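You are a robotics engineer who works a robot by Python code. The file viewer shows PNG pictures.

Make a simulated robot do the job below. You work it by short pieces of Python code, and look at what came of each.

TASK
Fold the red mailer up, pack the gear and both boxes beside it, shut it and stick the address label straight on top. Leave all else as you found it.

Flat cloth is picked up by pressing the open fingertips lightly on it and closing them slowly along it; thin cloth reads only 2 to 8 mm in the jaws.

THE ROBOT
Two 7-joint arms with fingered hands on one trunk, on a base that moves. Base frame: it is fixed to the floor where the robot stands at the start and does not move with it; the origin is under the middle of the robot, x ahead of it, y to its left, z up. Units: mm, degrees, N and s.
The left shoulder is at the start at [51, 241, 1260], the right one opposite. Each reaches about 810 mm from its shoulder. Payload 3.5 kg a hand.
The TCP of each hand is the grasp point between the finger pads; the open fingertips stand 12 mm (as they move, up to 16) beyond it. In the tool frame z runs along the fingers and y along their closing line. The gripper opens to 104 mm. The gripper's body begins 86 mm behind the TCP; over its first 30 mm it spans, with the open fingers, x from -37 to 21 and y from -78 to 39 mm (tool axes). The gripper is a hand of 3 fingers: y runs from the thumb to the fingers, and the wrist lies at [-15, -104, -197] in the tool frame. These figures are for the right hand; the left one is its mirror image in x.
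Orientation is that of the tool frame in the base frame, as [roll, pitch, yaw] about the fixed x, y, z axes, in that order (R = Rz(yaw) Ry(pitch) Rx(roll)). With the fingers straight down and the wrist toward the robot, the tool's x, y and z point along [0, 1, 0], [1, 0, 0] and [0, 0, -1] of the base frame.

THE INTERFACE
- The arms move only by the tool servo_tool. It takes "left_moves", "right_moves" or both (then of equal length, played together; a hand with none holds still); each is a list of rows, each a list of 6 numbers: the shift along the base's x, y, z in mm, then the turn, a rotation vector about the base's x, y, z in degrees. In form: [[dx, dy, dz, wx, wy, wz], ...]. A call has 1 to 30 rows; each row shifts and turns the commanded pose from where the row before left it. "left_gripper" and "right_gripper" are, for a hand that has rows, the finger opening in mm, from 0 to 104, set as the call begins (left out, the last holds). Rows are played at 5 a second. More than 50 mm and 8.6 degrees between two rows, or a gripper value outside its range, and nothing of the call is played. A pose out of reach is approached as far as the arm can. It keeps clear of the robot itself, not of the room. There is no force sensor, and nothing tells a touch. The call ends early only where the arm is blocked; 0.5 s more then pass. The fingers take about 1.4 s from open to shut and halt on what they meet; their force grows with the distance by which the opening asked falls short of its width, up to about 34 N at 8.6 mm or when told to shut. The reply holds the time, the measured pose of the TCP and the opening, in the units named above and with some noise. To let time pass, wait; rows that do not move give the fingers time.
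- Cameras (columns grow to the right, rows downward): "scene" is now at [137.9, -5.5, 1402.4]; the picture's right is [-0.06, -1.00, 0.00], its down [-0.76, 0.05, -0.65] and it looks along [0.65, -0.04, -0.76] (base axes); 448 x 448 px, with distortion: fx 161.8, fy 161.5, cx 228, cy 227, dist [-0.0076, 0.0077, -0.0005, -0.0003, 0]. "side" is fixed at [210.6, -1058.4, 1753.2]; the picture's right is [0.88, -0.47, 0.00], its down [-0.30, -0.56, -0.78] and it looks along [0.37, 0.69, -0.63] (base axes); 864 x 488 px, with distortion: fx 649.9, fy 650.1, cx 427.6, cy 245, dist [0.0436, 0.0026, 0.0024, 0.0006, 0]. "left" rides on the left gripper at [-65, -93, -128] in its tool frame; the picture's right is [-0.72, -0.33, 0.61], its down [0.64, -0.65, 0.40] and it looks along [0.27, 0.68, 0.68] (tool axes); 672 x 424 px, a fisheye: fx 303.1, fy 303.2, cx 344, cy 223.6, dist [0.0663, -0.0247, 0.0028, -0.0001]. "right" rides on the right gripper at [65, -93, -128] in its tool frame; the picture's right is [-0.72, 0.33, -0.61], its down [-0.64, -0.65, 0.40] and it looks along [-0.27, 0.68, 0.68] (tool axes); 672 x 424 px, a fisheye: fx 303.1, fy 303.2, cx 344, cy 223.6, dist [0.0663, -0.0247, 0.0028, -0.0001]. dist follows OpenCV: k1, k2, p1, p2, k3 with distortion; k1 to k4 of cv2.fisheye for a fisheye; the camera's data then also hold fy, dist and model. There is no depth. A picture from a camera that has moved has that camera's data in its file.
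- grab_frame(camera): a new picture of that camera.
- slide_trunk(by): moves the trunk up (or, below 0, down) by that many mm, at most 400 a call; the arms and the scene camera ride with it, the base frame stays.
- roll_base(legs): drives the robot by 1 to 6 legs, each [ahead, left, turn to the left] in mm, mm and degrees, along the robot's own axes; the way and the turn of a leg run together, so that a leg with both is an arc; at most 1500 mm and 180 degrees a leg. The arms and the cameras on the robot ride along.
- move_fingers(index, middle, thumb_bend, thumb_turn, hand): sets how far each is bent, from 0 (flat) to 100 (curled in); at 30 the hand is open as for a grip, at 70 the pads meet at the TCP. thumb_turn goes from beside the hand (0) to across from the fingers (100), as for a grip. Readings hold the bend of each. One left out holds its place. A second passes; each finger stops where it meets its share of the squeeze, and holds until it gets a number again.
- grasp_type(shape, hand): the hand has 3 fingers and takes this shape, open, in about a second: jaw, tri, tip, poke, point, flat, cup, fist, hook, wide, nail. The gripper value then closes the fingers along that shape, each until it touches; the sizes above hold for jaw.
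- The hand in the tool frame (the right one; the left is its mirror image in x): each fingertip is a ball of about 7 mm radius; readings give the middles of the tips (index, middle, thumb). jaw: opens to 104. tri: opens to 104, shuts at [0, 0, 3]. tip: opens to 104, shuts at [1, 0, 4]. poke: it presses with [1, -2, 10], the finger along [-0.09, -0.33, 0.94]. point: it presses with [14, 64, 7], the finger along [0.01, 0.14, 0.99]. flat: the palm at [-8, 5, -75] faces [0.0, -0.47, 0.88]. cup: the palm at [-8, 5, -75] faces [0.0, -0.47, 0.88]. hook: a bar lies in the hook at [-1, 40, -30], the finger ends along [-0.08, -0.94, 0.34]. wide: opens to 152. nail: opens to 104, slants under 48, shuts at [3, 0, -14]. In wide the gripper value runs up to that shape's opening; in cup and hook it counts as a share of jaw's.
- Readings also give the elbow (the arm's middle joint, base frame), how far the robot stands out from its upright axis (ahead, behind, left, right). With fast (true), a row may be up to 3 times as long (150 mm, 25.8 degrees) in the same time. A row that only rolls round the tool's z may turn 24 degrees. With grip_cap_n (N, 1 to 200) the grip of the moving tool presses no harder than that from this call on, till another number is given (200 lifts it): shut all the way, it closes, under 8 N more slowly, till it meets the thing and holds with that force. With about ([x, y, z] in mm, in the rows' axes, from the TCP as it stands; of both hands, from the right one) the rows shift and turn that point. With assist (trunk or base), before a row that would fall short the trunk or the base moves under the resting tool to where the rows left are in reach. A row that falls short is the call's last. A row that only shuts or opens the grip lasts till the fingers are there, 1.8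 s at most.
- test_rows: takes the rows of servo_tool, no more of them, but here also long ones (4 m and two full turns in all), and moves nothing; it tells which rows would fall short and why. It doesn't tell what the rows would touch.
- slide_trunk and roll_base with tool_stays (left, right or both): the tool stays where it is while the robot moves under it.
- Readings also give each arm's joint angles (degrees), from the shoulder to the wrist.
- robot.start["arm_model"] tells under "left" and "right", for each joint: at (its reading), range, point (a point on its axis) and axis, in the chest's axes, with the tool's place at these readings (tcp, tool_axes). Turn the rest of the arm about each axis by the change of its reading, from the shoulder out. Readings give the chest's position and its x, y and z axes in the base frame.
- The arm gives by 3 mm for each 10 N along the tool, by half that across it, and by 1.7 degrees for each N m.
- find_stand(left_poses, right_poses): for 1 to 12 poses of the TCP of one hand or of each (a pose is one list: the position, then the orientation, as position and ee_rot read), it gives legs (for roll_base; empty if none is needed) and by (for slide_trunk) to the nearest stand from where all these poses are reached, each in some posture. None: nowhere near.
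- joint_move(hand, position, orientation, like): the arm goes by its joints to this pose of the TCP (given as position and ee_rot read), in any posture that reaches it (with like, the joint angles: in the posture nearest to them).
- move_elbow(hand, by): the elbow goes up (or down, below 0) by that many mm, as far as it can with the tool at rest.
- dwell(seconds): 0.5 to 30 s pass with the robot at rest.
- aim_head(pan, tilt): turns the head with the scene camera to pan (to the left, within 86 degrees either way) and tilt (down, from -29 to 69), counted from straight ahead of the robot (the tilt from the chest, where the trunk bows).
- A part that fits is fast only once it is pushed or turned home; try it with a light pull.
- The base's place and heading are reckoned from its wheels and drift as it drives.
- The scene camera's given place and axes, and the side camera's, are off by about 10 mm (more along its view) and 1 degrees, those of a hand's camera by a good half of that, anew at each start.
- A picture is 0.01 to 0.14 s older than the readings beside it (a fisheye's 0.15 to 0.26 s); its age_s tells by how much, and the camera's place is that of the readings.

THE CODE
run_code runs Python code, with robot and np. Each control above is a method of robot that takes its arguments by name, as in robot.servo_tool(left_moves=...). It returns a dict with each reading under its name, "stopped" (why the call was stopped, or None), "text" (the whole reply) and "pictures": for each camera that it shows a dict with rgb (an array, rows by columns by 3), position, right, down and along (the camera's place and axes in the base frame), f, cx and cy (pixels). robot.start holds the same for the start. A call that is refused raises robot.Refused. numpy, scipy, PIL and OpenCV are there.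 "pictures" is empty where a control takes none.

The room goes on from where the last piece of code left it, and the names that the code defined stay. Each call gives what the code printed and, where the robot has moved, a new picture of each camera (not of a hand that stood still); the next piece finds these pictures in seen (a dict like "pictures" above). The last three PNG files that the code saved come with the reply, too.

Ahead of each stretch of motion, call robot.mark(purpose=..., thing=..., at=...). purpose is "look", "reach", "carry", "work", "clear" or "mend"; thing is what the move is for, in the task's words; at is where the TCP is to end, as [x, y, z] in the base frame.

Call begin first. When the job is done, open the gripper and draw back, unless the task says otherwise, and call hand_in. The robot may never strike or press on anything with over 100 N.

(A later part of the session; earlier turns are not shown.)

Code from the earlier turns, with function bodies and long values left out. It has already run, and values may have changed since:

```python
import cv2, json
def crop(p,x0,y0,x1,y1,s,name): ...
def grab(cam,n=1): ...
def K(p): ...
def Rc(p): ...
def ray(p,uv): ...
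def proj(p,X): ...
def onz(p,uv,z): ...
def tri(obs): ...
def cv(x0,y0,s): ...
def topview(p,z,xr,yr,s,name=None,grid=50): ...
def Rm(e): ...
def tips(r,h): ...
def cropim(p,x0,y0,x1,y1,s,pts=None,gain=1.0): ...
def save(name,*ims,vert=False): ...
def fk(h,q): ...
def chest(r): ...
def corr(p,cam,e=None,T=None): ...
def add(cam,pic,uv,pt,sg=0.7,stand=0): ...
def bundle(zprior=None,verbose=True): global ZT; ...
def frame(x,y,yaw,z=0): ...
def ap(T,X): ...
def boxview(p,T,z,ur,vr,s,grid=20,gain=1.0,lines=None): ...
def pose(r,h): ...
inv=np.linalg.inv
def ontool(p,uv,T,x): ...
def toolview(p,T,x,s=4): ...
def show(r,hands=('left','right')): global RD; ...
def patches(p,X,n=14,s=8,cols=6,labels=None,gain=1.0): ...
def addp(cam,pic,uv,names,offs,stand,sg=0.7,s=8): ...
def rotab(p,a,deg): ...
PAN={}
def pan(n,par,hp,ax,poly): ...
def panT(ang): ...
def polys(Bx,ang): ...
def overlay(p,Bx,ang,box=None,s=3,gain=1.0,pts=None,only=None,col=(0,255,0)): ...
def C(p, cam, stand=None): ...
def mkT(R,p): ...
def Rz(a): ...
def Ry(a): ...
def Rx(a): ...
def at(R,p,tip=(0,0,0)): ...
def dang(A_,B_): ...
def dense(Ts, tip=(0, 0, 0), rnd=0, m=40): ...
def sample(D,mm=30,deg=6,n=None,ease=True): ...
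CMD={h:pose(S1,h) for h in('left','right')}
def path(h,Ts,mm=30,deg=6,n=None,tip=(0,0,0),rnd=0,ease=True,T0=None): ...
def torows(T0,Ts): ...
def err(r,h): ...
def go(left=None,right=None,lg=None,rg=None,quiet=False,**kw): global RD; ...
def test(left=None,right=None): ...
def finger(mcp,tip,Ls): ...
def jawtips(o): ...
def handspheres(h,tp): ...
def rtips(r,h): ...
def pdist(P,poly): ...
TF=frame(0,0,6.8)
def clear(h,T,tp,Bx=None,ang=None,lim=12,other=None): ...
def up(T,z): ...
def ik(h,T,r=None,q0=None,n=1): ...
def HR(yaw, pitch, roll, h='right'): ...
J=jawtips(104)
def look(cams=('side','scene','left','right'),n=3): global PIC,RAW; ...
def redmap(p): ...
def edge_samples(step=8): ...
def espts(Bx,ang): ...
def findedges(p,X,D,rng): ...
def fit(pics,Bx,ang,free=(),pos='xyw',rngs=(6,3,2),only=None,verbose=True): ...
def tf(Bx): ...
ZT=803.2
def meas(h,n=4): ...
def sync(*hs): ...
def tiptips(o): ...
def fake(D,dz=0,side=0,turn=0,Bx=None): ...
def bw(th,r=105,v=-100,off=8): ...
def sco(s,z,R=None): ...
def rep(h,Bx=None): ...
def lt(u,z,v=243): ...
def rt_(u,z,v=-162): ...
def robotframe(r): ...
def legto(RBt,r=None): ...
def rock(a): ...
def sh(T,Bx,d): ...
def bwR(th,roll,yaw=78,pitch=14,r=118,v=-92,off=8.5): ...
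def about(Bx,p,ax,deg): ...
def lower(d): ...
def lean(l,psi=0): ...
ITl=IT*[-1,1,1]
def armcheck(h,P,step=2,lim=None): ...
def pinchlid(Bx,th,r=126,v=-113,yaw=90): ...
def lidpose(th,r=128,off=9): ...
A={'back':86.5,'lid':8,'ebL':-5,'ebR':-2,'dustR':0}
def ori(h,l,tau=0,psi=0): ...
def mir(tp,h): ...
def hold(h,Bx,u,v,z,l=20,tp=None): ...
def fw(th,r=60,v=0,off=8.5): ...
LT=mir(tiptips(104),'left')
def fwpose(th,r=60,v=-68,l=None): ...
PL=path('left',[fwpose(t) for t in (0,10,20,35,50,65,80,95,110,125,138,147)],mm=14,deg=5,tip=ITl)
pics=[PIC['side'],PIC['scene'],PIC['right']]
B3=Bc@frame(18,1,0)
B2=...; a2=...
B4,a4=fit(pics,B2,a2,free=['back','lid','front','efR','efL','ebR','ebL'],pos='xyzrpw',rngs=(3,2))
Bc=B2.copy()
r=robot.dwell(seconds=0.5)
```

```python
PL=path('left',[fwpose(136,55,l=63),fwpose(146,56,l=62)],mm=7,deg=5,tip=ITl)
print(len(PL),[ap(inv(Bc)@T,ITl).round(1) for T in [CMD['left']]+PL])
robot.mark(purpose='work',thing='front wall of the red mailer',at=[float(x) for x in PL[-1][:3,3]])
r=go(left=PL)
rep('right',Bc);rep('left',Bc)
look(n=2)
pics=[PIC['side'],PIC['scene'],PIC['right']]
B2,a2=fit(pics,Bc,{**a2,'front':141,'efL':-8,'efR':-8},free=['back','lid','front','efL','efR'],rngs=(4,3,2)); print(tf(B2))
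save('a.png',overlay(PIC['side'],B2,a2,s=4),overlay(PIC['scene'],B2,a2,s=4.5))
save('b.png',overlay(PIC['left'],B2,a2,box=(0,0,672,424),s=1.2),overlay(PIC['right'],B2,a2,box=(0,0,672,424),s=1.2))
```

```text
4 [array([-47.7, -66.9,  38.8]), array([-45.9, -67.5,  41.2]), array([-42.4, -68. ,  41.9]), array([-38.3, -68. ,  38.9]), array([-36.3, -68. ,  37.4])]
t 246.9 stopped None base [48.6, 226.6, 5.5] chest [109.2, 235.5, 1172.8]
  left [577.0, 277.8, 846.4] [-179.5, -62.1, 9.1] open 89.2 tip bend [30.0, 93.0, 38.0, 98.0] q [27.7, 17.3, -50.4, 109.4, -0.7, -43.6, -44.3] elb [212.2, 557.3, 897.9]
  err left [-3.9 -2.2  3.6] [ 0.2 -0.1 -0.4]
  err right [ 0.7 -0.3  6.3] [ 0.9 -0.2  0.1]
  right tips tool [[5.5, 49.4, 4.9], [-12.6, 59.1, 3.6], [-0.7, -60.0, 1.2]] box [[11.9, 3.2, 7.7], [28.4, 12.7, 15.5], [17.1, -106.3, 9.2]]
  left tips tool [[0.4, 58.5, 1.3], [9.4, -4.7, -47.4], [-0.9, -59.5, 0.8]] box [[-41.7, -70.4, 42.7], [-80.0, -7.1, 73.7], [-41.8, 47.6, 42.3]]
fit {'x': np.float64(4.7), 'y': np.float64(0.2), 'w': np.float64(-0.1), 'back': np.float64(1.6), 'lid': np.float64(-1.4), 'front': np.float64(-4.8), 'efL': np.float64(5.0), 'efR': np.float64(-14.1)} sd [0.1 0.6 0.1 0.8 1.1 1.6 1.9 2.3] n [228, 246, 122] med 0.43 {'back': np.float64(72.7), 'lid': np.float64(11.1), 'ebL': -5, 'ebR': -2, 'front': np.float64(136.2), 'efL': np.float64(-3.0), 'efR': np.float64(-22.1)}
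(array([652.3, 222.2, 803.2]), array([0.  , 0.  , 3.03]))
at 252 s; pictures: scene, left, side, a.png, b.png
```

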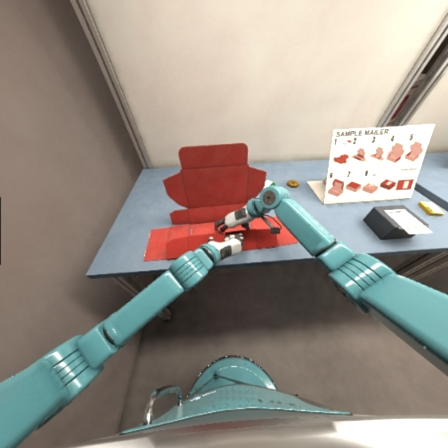

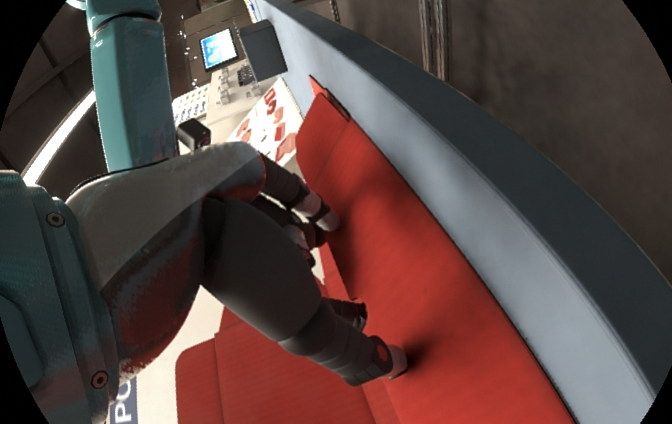

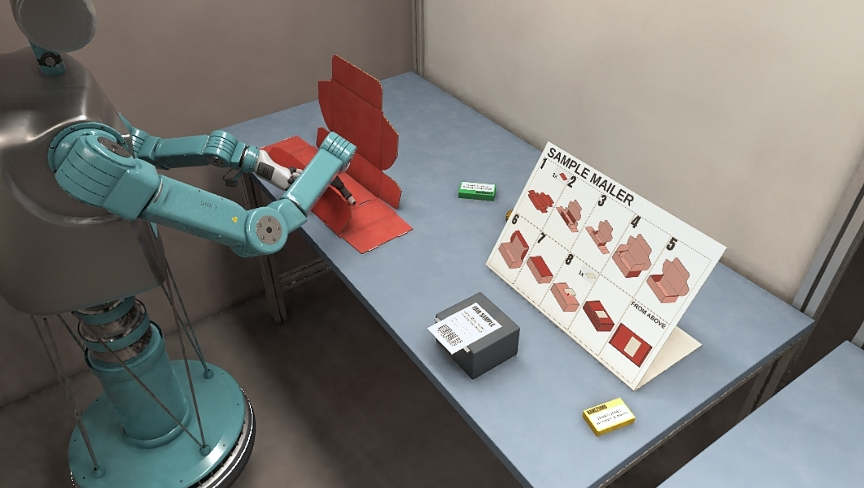

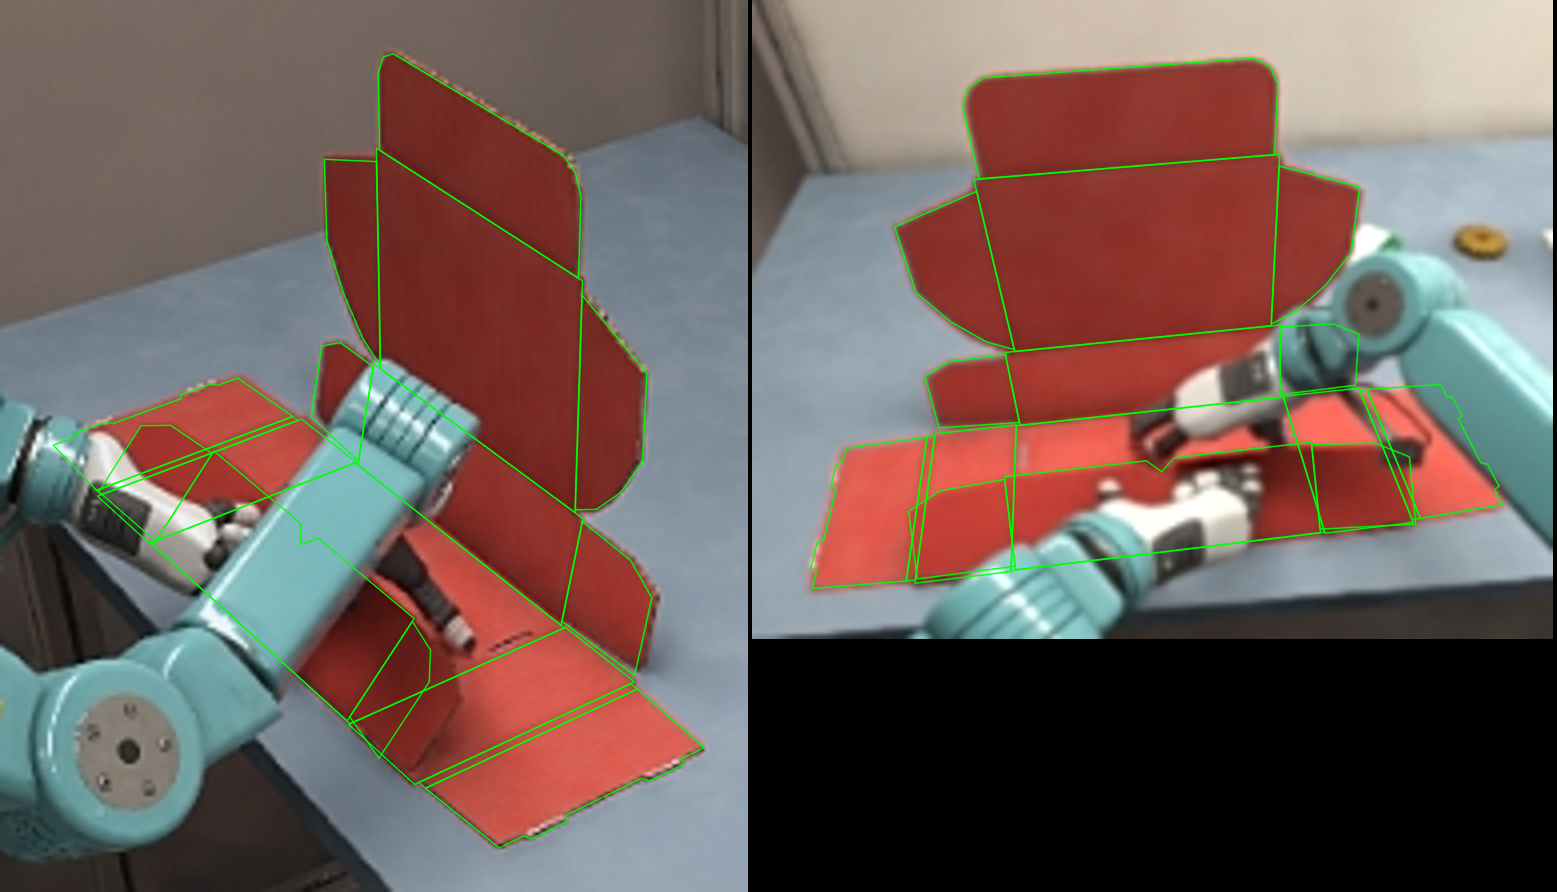

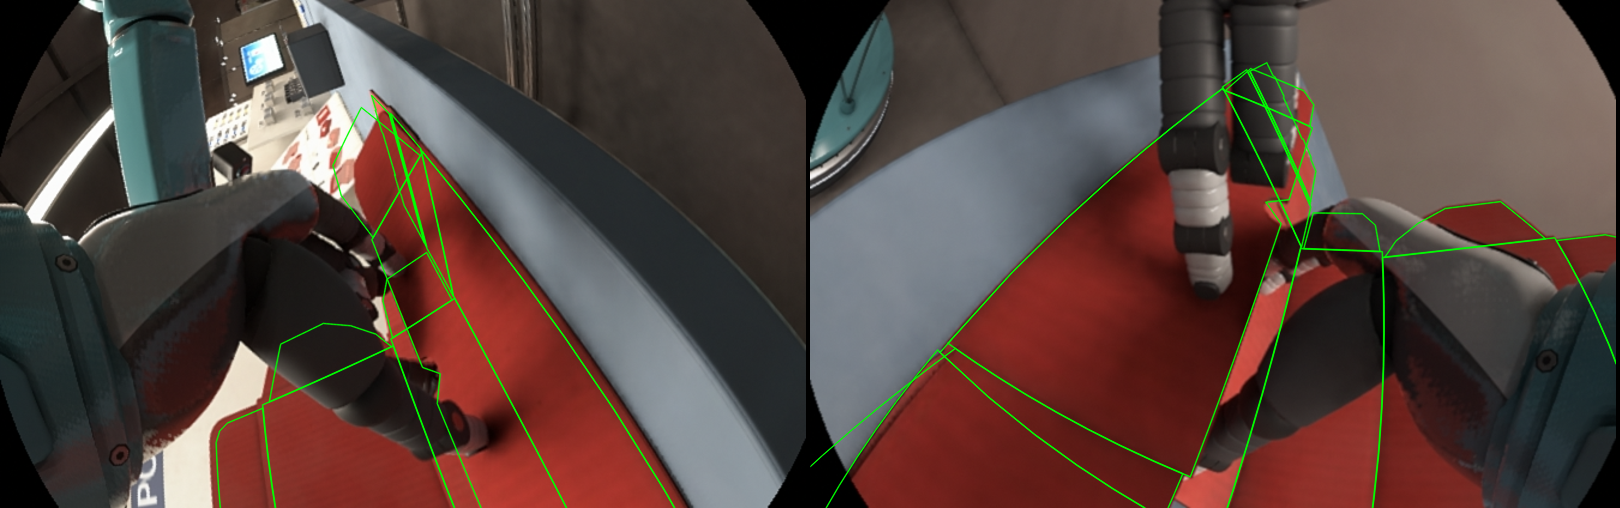

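```python
Bc=B2.copy(); A={'back':72.5,'lid':11,'ebL':-6,'ebR':-6,'front':75,'efL':-3,'efR':-5}
JL=mir(J,'left')
Wl=Bc@at(ori('left',35,4),(-182,178,30),JL[1])
PL=path('left',[fwpose(120,56,l=63),fwpose(100,57,l=63),fwpose(80,58,l=62),fwpose(62,60,v=-60,l=60),Bc@at(ori('left',52,2),(-150,30,45),ITl),Wl],mm=28,deg=6,tip=ITl,rnd=12)
print(len(PL)); test(left=PL); armcheck('left',PL)
for T in PL: print(ap(inv(Bc)@T,ITl).round(),clear('left',T,LT,Bc,{**A,'front':62},lim=8,other=(CMD['right'],J)))
robot.mark(purpose='reach',thing='left front ear of the red mailer',at=[float(x) for x in PL[-1][:3,3]])
r=go(left=PL)
rep('right',Bc)
look(n=3)
pics=[PIC['side'],PIC['scene'],PIC['right']]
B2,a2=fit(pics,Bc,A,free=['front'],pos='',rngs=(8,5,3))
B2,a2=fit(pics,Bc,a2,free=['back','lid','front'],rngs=(3,2)); print(tf(B2))
save('a.png',overlay(PIC['side'],B2,a2,s=4),overlay(PIC['scene'],B2,a2,s=4.5))
save('b.png',overlay(PIC['left'],B2,a2,box=(0,0,672,424),s=1.2),overlay(PIC['right'],B2,a2,box=(0,0,672,424),s=1.2))
```

```text
13
left every row is in reach
left fingertips at the last pose, as now bent (base frame): [[400.0, 451.0, 827.0], [371.0, 504.0, 871.0], [384.0, 554.0, 823.0]]
left elbow l 529.0 758.0 elbow z min 886.0 f there 236.0 wrist l 304.0 562.0 z min 957.0 ik err 0.0 q [  8.  83. -41. 135.  44. -15. -36.]
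[-54. -68.  48.] {'front': (-7, 'index1')}
[-80. -68.  56.] {'front': (-6, 'index2')}
[-106.  -63.   51.] {'front': (-9, 'thumb3')}
[-121.  -41.   47.] {'front': (5, 'thumb3')}
[-132.  -16.   47.] {}
[-142.   10.   46.] {}
[-152.   36.   44.] {}
[-159.   62.   41.] {}
[-167.   88.   37.] {}
[-174.  114.   33.] {}
[-181.  141.   30.] {}
[-189.  167.   26.] {}
[-193.  180.   24.] {}
t 257.9 stopped None base [48.6, 226.5, 5.5] chest [109.8, 235.6, 1172.8]
  left [391.5, 499.5, 830.3] [175.9, -34.9, 9.8] open 98.5 tip bend [30.0, 93.0, 34.0, 97.0] q [6.3, 83.8, -39.3, 135.5, 44.4, -15.4, -36.2] elb [95.9, 774.9, 1116.0]
  err left [-1.2  0.1  3.4] [-0.1  0.1 -0.1]
  err right [ 1.8 -0.2  5.6] [ 1.1 -0.1  0. ]
  right tips tool [[5.4, 49.0, 4.9], [-12.6, 59.1, 3.6], [0.2, -60.0, 1.4]] box [[8.4, 2.6, 7.1], [24.8, 12.5, 15.0], [12.9, -106.5, 7.8]]
fit {'front': np.float64(-15.7)} sd [0.6] n [362, 394, 40] med 0.6 {'back': 72.5, 'lid': 11, 'ebL': -6, 'ebR': -6, 'front': np.float64(59.3), 'efL': -3, 'efR': -5}
fit {'x': np.float64(-0.2), 'y': np.float64(-0.3), 'w': np.float64(-0.1), 'back': np.float64(0.3), 'lid': np.float64(-0.3), 'front': np.float64(0.6)} sd [0.4 0.6 0.1 0.8 1.  0.6] n [328, 380, 39] med 0.52 {'back': np.float64(72.8), 'lid': np.float64(10.7), 'ebL': -6, 'ebR': -6, 'front': np.float64(59.9), 'efL': -3, 'efR': -5}
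(array([652.2, 221.8, 803.2]), array([0.  , 0.  , 2.89]))
at 258 s; pictures: scene, left, side, a.png, b.png
```

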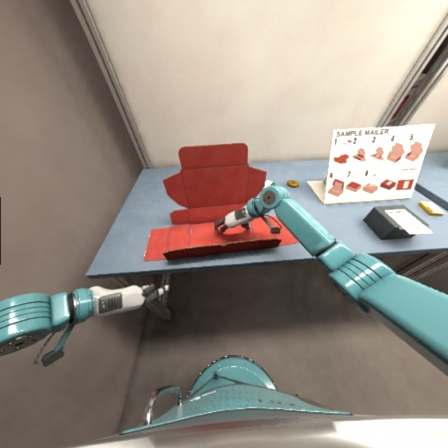

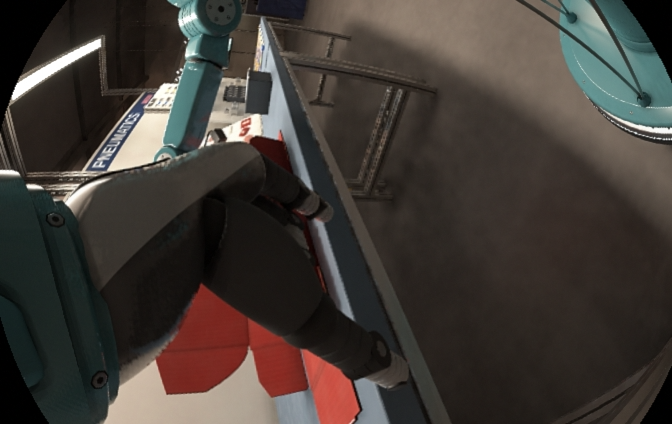

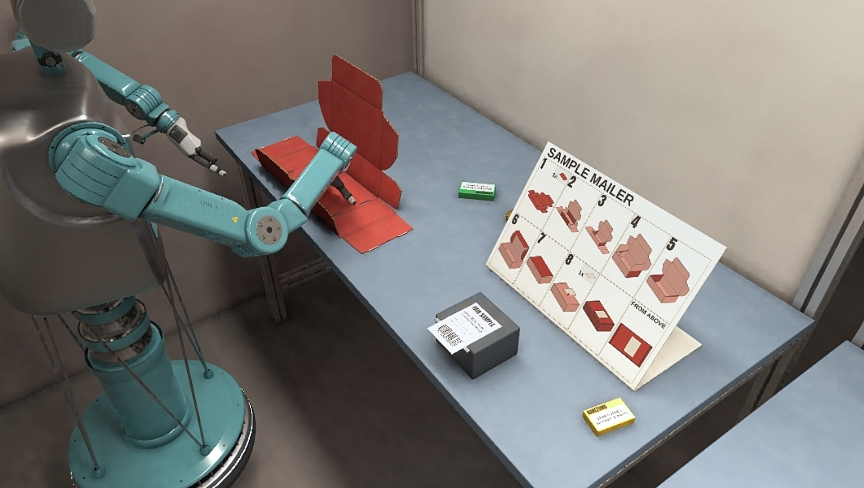

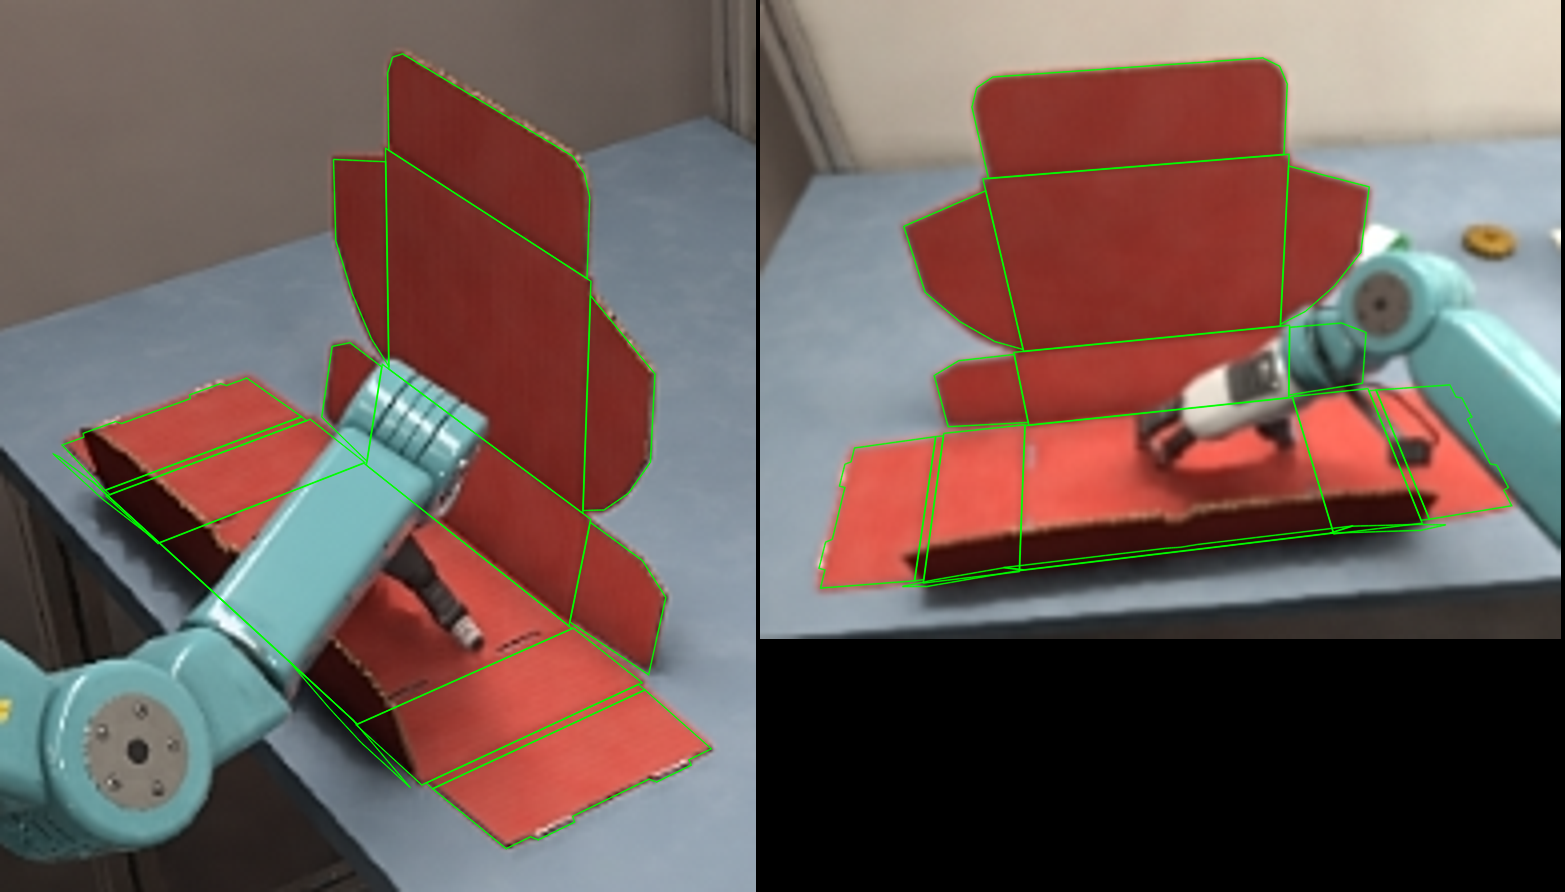

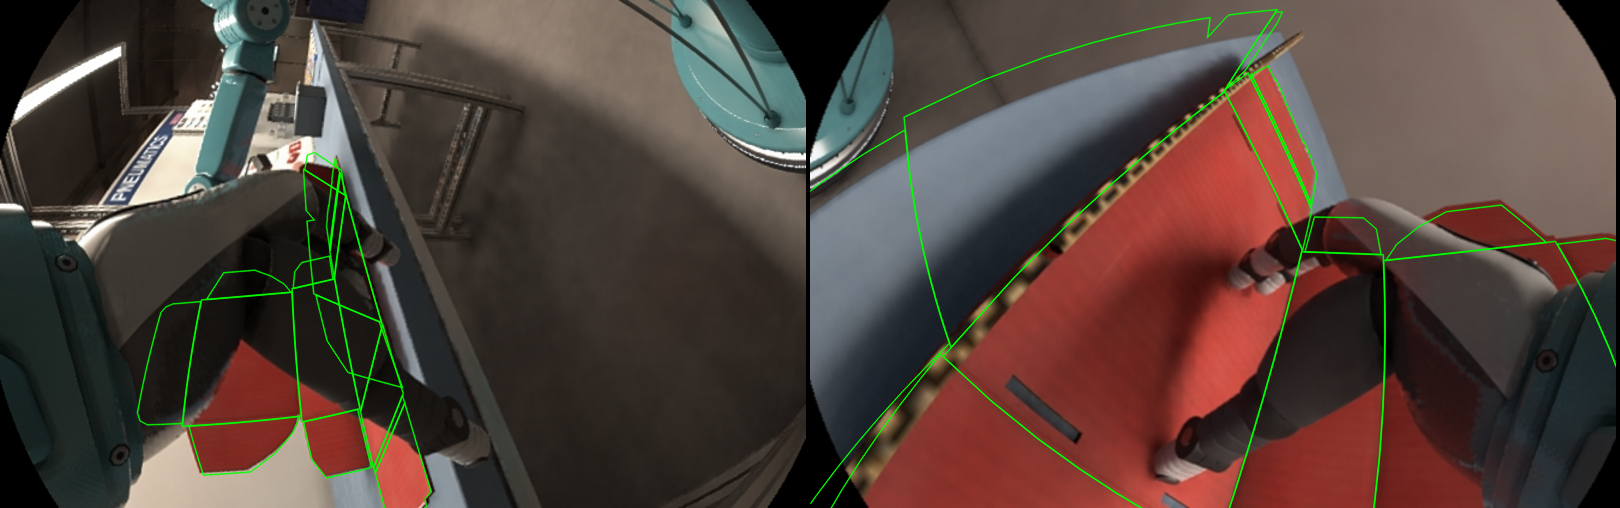

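```python
Bc=B2.copy()
ims=[]
for f_ in (76,82,88):
    a={**a2,'front':f_,'efL':-3,'efR':-3}
    ims.append(np.hstack([overlay(PIC['side'],Bc,a,box=(240,120,420,260),s=3,only=['front','efL','efR']),overlay(PIC['scene'],Bc,a,box=(140,200,320,340),s=3,only=['front','efL','efR'])[:420],cv2.resize(overlay(PIC['right'],Bc,a,box=(0,0,500,424),s=1,only=['front','efL','efR']),(495,420))]))
save('a.png',*ims,vert=True)
print(ap(inv(Bc),np.array(PIC['right']['position'])))
```

```text
[ -98.24926455 -144.92472927  108.33746519]
at 258 s; pictures: a.png
```

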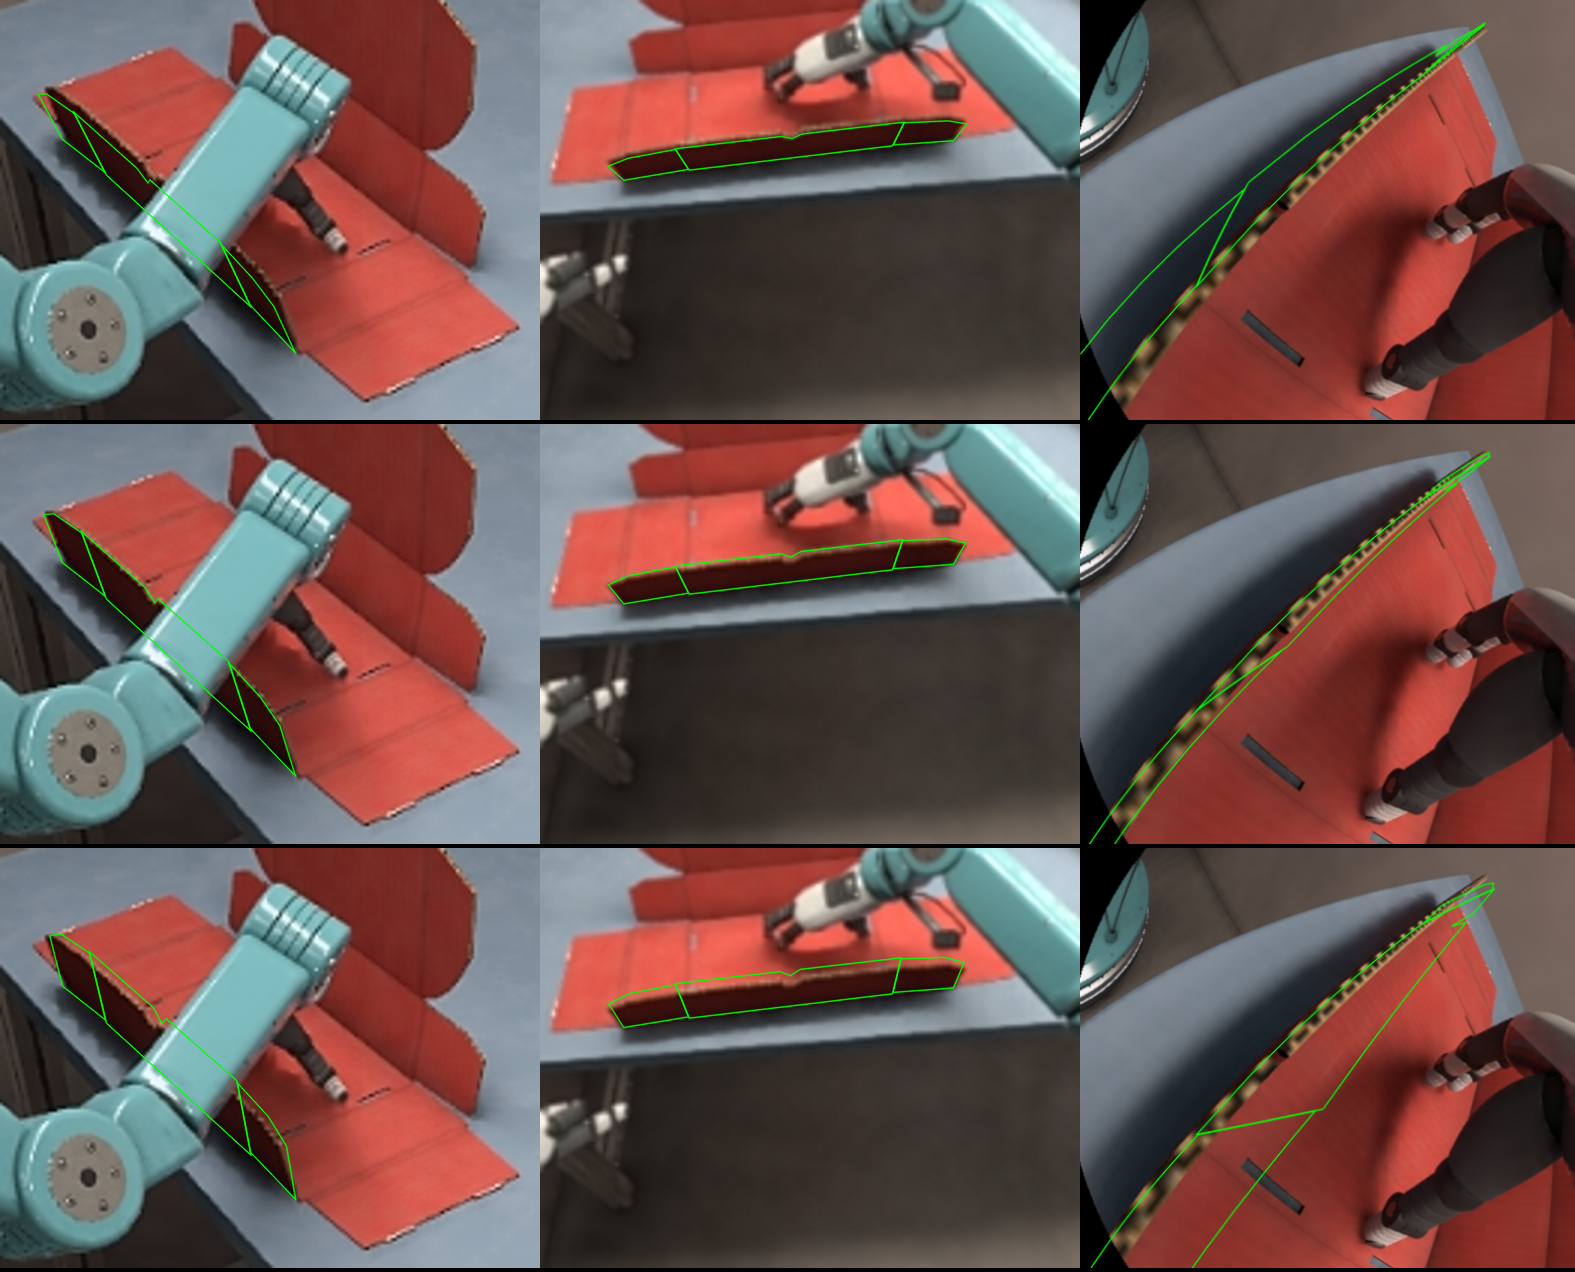

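```python
A={'back':72.5,'lid':11,'ebL':-6,'ebR':-6,'front':81,'efL':-3,'efR':-4}
sync('left')
Bt=TF@mkT(np.eye(3),(578,222,ZT)); print(tf(Bt))
Rp=ori('right',2,0,-2.2)
print((Rp@(J[0]-J[2])).round(1))
P1=up(CMD['right'],14)
P2=Bc@at(Rp,(-64,45,13),J[0]); P3=Bt@at(Rp,(-72,45,13),J[0])
PR=path('right',[P1,P2,P3],mm=16,deg=5,tip=J[0],rnd=8)
print(len(PR)); test(right=PR); armcheck('right',PR)
for T in PR: print(ap(inv(Bc)@T,J[0]).round(),clear('right',T,J,Bc,A,lim=8,other=(CMD['left'],JL)))
print(clear('left',CMD['left'],JL,Bt,A,lim=40))
```

```text
sync left [-1.2  0.1  3.4] 0.15
(array([578. , 222. , 803.2]), array([0., 0., 0.]))
[ -1.4 117.6  -1.2]
12
right every row is in reach
right fingertips at the last pose, as now bent (base frame): [[473.0, 315.0, 814.0], [490.0, 326.0, 816.0], [488.0, 206.0, 817.0]]
right elbow l -75.0 -51.0 elbow z min 924.0 f there 320.0 wrist l 65.0 104.0 z min 1007.0 ik err 0.0 q [ 39.  13. -41. 101.  54. -85. -39.]
[ 5. 13. 11.] {'table': (6, 'thumb3'), 'floor': (4, 'thumb3')}
[-7. 19. 15.] {'floor': (8, 'thumb3')}
[-21.  25.  15.] {'floor': (7, 'thumb3')}
[-34.  31.  14.] {'floor': (7, 'thumb3')}
[-48.  38.  14.] {'floor': (7, 'thumb3')}
[-62.  44.  13.] {'floor': (6, 'index3'), 'front': (7, 'index1')}
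[-77.  46.  13.] {'table': (8, 'middle3'), 'floor': (6, 'middle3'), 'front': (-7, 'index1')}
[-92.  48.  13.] {'table': (8, 'middle3'), 'floor': (6, 'middle3'), 'front': (-10, 'thumb1')}
[-107.   49.   13.] {'table': (8, 'middle3'), 'front': (-10, 'middle1')}
[-121.   50.   13.] {'table': (8, 'middle3'), 'front': (5, 'middle1')}
[-136.   52.   13.] {'table': (8, 'middle3')}
[-144.   52.   13.] {}
{'efL': (28, 'index3')}
at 258 s; pictures: scene, side
```

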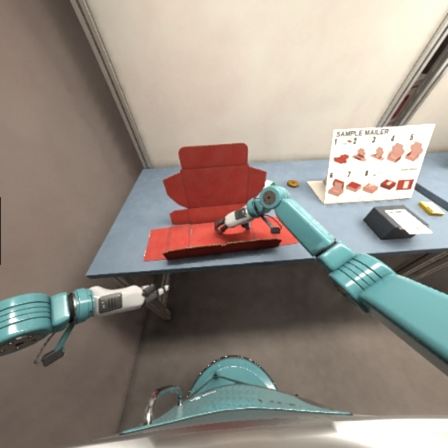

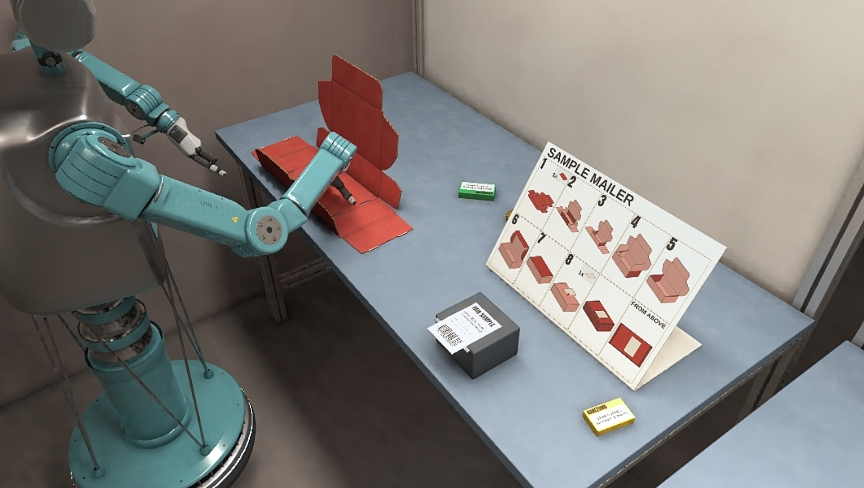

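```python
PR=path('right',[P1,P2],mm=20,deg=5,tip=J[0],rnd=8)+path('right',[P3],mm=12,deg=5,tip=J[0],T0=P2)
robot.mark(purpose='work',thing='red mailer, drawn to the table edge',at=[float(x) for x in PR[-1][:3,3]])
r=go(right=PR,rg=104)
rep('right',Bt)
look(n=3)
pics=[PIC['side'],PIC['scene']]
nofront=[n for n in PAN if n not in('front','efL','efR')]
B2,a2=fit(pics,Bt,A,free=['back','lid'],rngs=(4,3,2),only=nofront); print(tf(B2))
save('a.png',overlay(PIC['side'],B2,a2,s=4),overlay(PIC['scene'],B2,a2,s=4.5))
save('b.png',overlay(PIC['left'],B2,a2,box=(0,0,672,424),s=1.2),overlay(PIC['right'],B2,a2,box=(0,0,672,424),s=1.2))
```

```text
t 261.2 stopped None base [48.6, 226.6, 5.5] chest [109.6, 236.2, 1171.7]
  right [483.0, 266.2, 819.2] [-179.9, 1.7, -175.4] open 104.2 jaw bend [30.0, 30.0, 33.0, 97.0] q [41.9, 15.5, -43.8, 100.7, 57.2, -82.1, -37.2] elb [336.2, -46.9, 933.4]
  err left [ 0.3  0.  -0.3] [0.2 0.  0. ]
  err right [ 1.6 -1.  -0.7] [-0.1  0.3 -0. ]
  right tips tool [[5.4, 57.9, 3.1], [-12.6, 59.1, 3.6], [0.2, -60.0, 1.4]] box [[-70.0, 43.2, 12.6], [-51.9, 43.7, 12.7], [-69.3, -74.8, 14.7]]
fit {'x': np.float64(3.9), 'y': np.float64(0.4), 'w': np.float64(0.7), 'back': np.float64(-0.6), 'lid': np.float64(0.3)} sd [0.6 0.6 0.1 0.9 1.1] n [194, 225] med 0.41 {'back': np.float64(71.9), 'lid': np.float64(11.3), 'ebL': -6, 'ebR': -6, 'front': 81, 'efL': -3, 'efR': -4}
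(array([581.9, 222.4, 803.2]), array([0.  , 0.  , 0.71]))
at 261 s; pictures: scene, right, side, a.png, b.png
```

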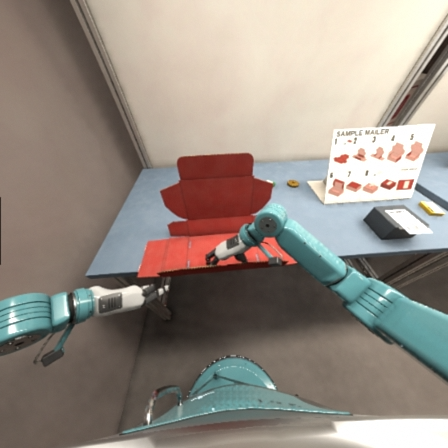

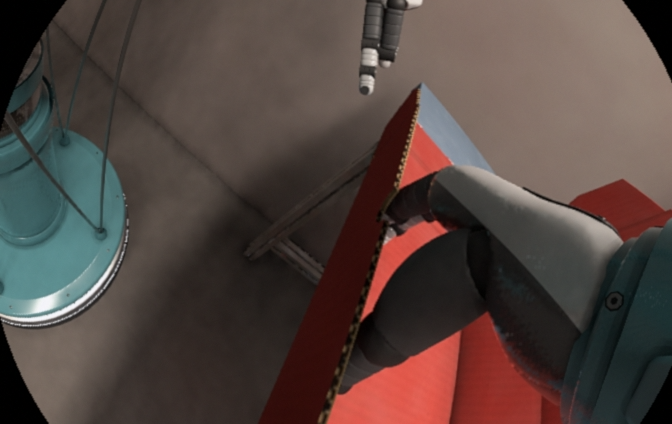

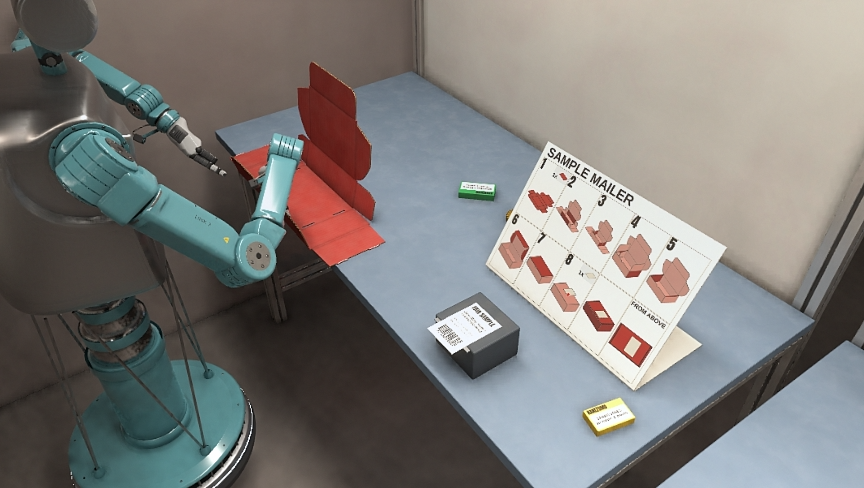

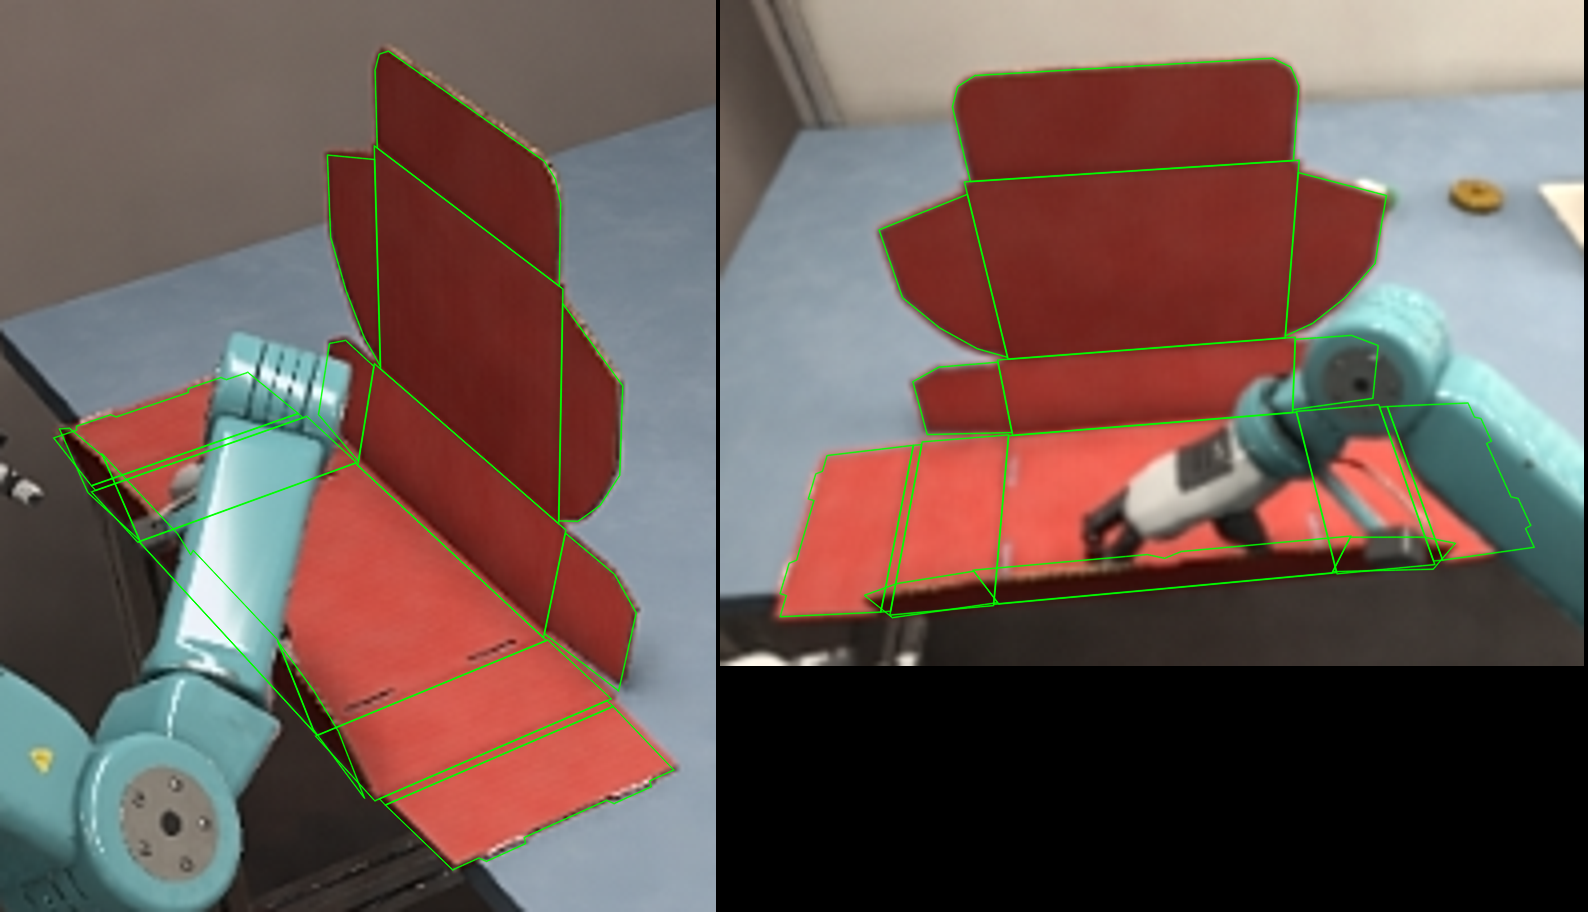

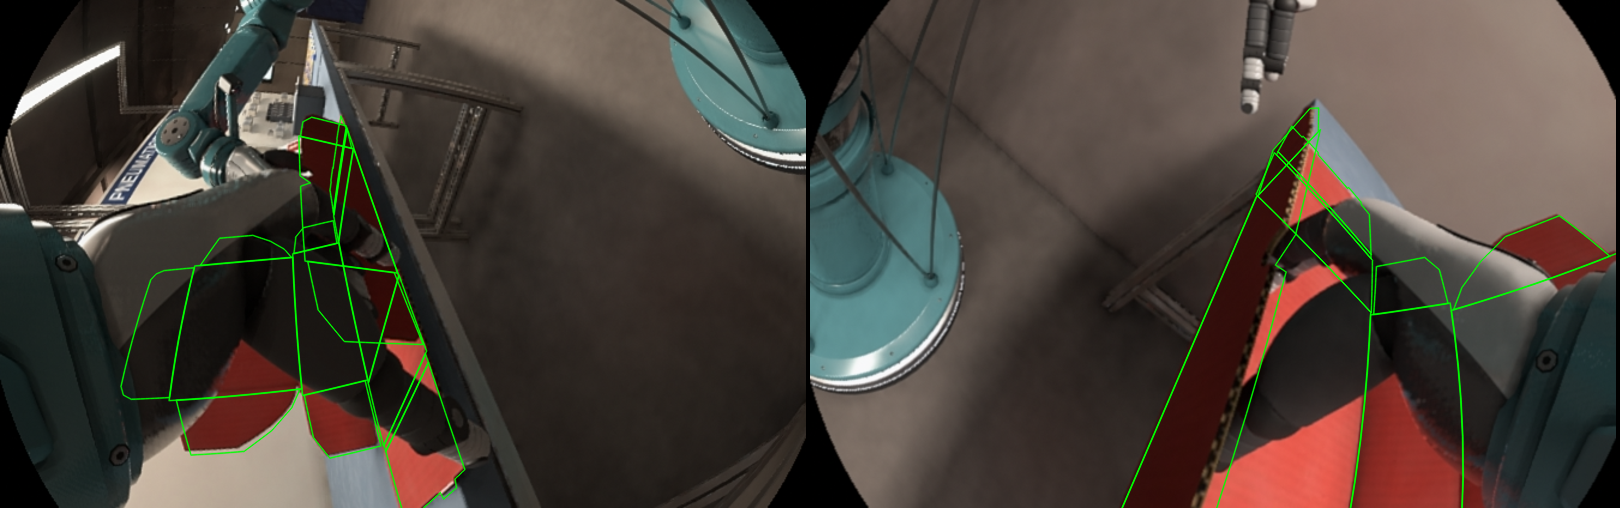

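```python
Bc=B2@frame(-1,0,-0.1); A={'back':72,'lid':11,'ebL':-6,'ebR':-6,'front':78,'efL':-3,'efR':-4}
def touch(h,R,tp,Bx,ang,pan,pt,ref,gap=0.,side=-1):
    # hand with orientation R (box axes): its point ref lies over panel point pt (blank coords), moved along the outer normal till it just touches
    M=Bx@panT(ang)[pan]; n=side*M[:3,2]; p=ap(M,np.array([pt[0],pt[1],-1.])); poly=polys(Bx,ang)[pan]
    P,r,nm=handspheres(h,tp); T=at(Bx[:3,:3]@R,p,ref); Q=ap(T,P)
    for d in np.arange(70,-5,-.25):
        c=pdist(Q+n*d,poly)-r-1
        if c.min()<=gap: break
    T[:3,3]+=n*d; return T,nm[c.argmin()],d
FM=lambda tp:(tp[0]+tp[1])/2
def earpose(h,which,a,wall,R,r=55,hh=20,gap=0.,Bx=None,tp=None):
    s=1 if h=='left' else -1; pan=('ef' if which=='front' else 'eb')+('L' if h=='left' else 'R'); tp=mir(J,h) if tp is None else tp
    return touch(h,R,tp,Bc if Bx is None else Bx,{**A,which:wall,pan:a},pan,((-1 if which=='front' else 1)*(81+hh),s*(122.5+r)),FM(tp),gap)
Th=hold('right',Bc,12,8,2.0)
FE=[];BE=[]
for a in (0,20,40,60,80,100,115,130):
    w=np.interp(a,[0,40,90,130],[80,86,80,74])
    T,nm,d=earpose('left','front',a,w,ori('left',np.interp(a,[0,130],[32,18]),np.interp(a,[0,130],[4,10]),np.interp(a,[0,130],[0,0])))
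    FE.append(T); print(a,nm,d,ap(inv(Bc)@T,JL).round().tolist(),clear('left',T,JL,Bc,{**A,'front':w,'efL':a},lim=10,other=(Th,J)))
for a in (-6,20,40,60,80,100,115,130):
    w=np.interp(a,[0,40,90,130],[73,80,76,70])
    T,nm,d=earpose('left','back',a,w,ori('left',np.interp(a,[0,130],[15,8]),np.interp(a,[0,130],[6,10]),np.interp(a,[0,90,130],[25,5,0])))
    BE.append(T); print(a,nm,d,ap(inv(Bc)@T,JL).round().tolist(),clear('left',T,JL,Bc,{**A,'back':w,'ebL':a,'efL':80},lim=10,other=(Th,J)))
armcheck('left',path('left',FE+FE[::-1][:4]+BE),step=1)
```

```text
0 index3 11.0 [[-100.0, 178.0, 16.0], [-85.0, 177.0, 24.0], [-91.0, 295.0, 13.0]] {'efL': (0, 'index3')}
20 index3 10.5 [[-79.0, 178.0, 19.0], [-64.0, 177.0, 27.0], [-70.0, 295.0, 14.0]] {'efL': (0, 'index3'), 'outL': (10, 'middle3')}
40 index3 10.0 [[-60.0, 172.0, 20.0], [-44.0, 171.0, 28.0], [-49.0, 289.0, 13.0]] {'table': (7, 'thumb3'), 'efL': (0, 'index3'), 'inL': (6, 'thumb3')}
60 index3 9.0 [[-45.0, 158.0, 23.0], [-30.0, 157.0, 30.0], [-35.0, 275.0, 14.0]] {'table': (8, 'thumb3'), 'efL': (0, 'index3'), 'inL': (6, 'thumb3')}
80 middle2 8.75 [[-37.0, 141.0, 27.0], [-22.0, 140.0, 33.0], [-26.0, 258.0, 16.0]] {'table': (10, 'thumb3'), 'efL': (0, 'middle2'), 'inL': (8, 'thumb3')}
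100 middle2 12.5 [[-35.0, 126.0, 30.0], [-19.0, 125.0, 36.0], [-24.0, 242.0, 17.0]] {'efL': (0, 'middle2'), 'inL': (9, 'thumb3')}
115 middle2 14.5 [[-37.0, 113.0, 32.0], [-21.0, 112.0, 37.0], [-25.0, 229.0, 17.0]] {'efL': (0, 'middle2'), 'inL': (9, 'thumb3')}
130 middle3 17.0 [[-41.0, 101.0, 33.0], [-25.0, 100.0, 38.0], [-30.0, 217.0, 17.0]] {'efL': (0, 'middle3'), 'inL': (9, 'thumb3')}
-6 middle1 32.75 [[114.0, 178.0, 8.0], [129.0, 170.0, 12.0], [171.0, 280.0, -1.0]] {'table': (-7, 'thumb3'), 'ebL': (0, 'middle1')}
20 middle2 24.75 [[80.0, 186.0, 19.0], [95.0, 179.0, 22.0], [129.0, 292.0, 8.0]] {'table': (2, 'thumb3'), 'ebL': (0, 'middle2'), 'outL': (10, 'middle3')}
40 middle2 19.5 [[54.0, 180.0, 24.0], [70.0, 174.0, 27.0], [95.0, 290.0, 11.0]] {'table': (5, 'thumb3'), 'ebL': (0, 'middle2')}
60 middle2 16.0 [[36.0, 166.0, 28.0], [52.0, 162.0, 31.0], [68.0, 278.0, 15.0]] {'table': (9, 'thumb3'), 'ebL': (0, 'middle2'), 'inL': (7, 'thumb3')}
80 middle2 11.75 [[24.0, 145.0, 32.0], [41.0, 142.0, 35.0], [48.0, 260.0, 17.0]] {'ebL': (0, 'middle2'), 'inL': (9, 'thumb3')}
100 index3 8.0 [[22.0, 122.0, 35.0], [39.0, 120.0, 37.0], [39.0, 237.0, 19.0]] {'ebL': (0, 'index3')}
115 index3 8.75 [[26.0, 108.0, 36.0], [42.0, 106.0, 38.0], [38.0, 224.0, 19.0]] {'ebL': (0, 'index3')}
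130 index3 9.25 [[32.0, 95.0, 36.0], [49.0, 94.0, 38.0], [41.0, 211.0, 18.0]] {'ebL': (0, 'index3'), 'inL': (10, 'thumb3')}
left elbow l 520.0 756.0 elbow z min 1000.0 f there 352.0 wrist l 513.0 591.0 z min 992.0 ik err 14.8 q [ 52.  38. -44.  82.  93. -68. -70.]
at 261 s; pictures: none, as the robot has not moved
```

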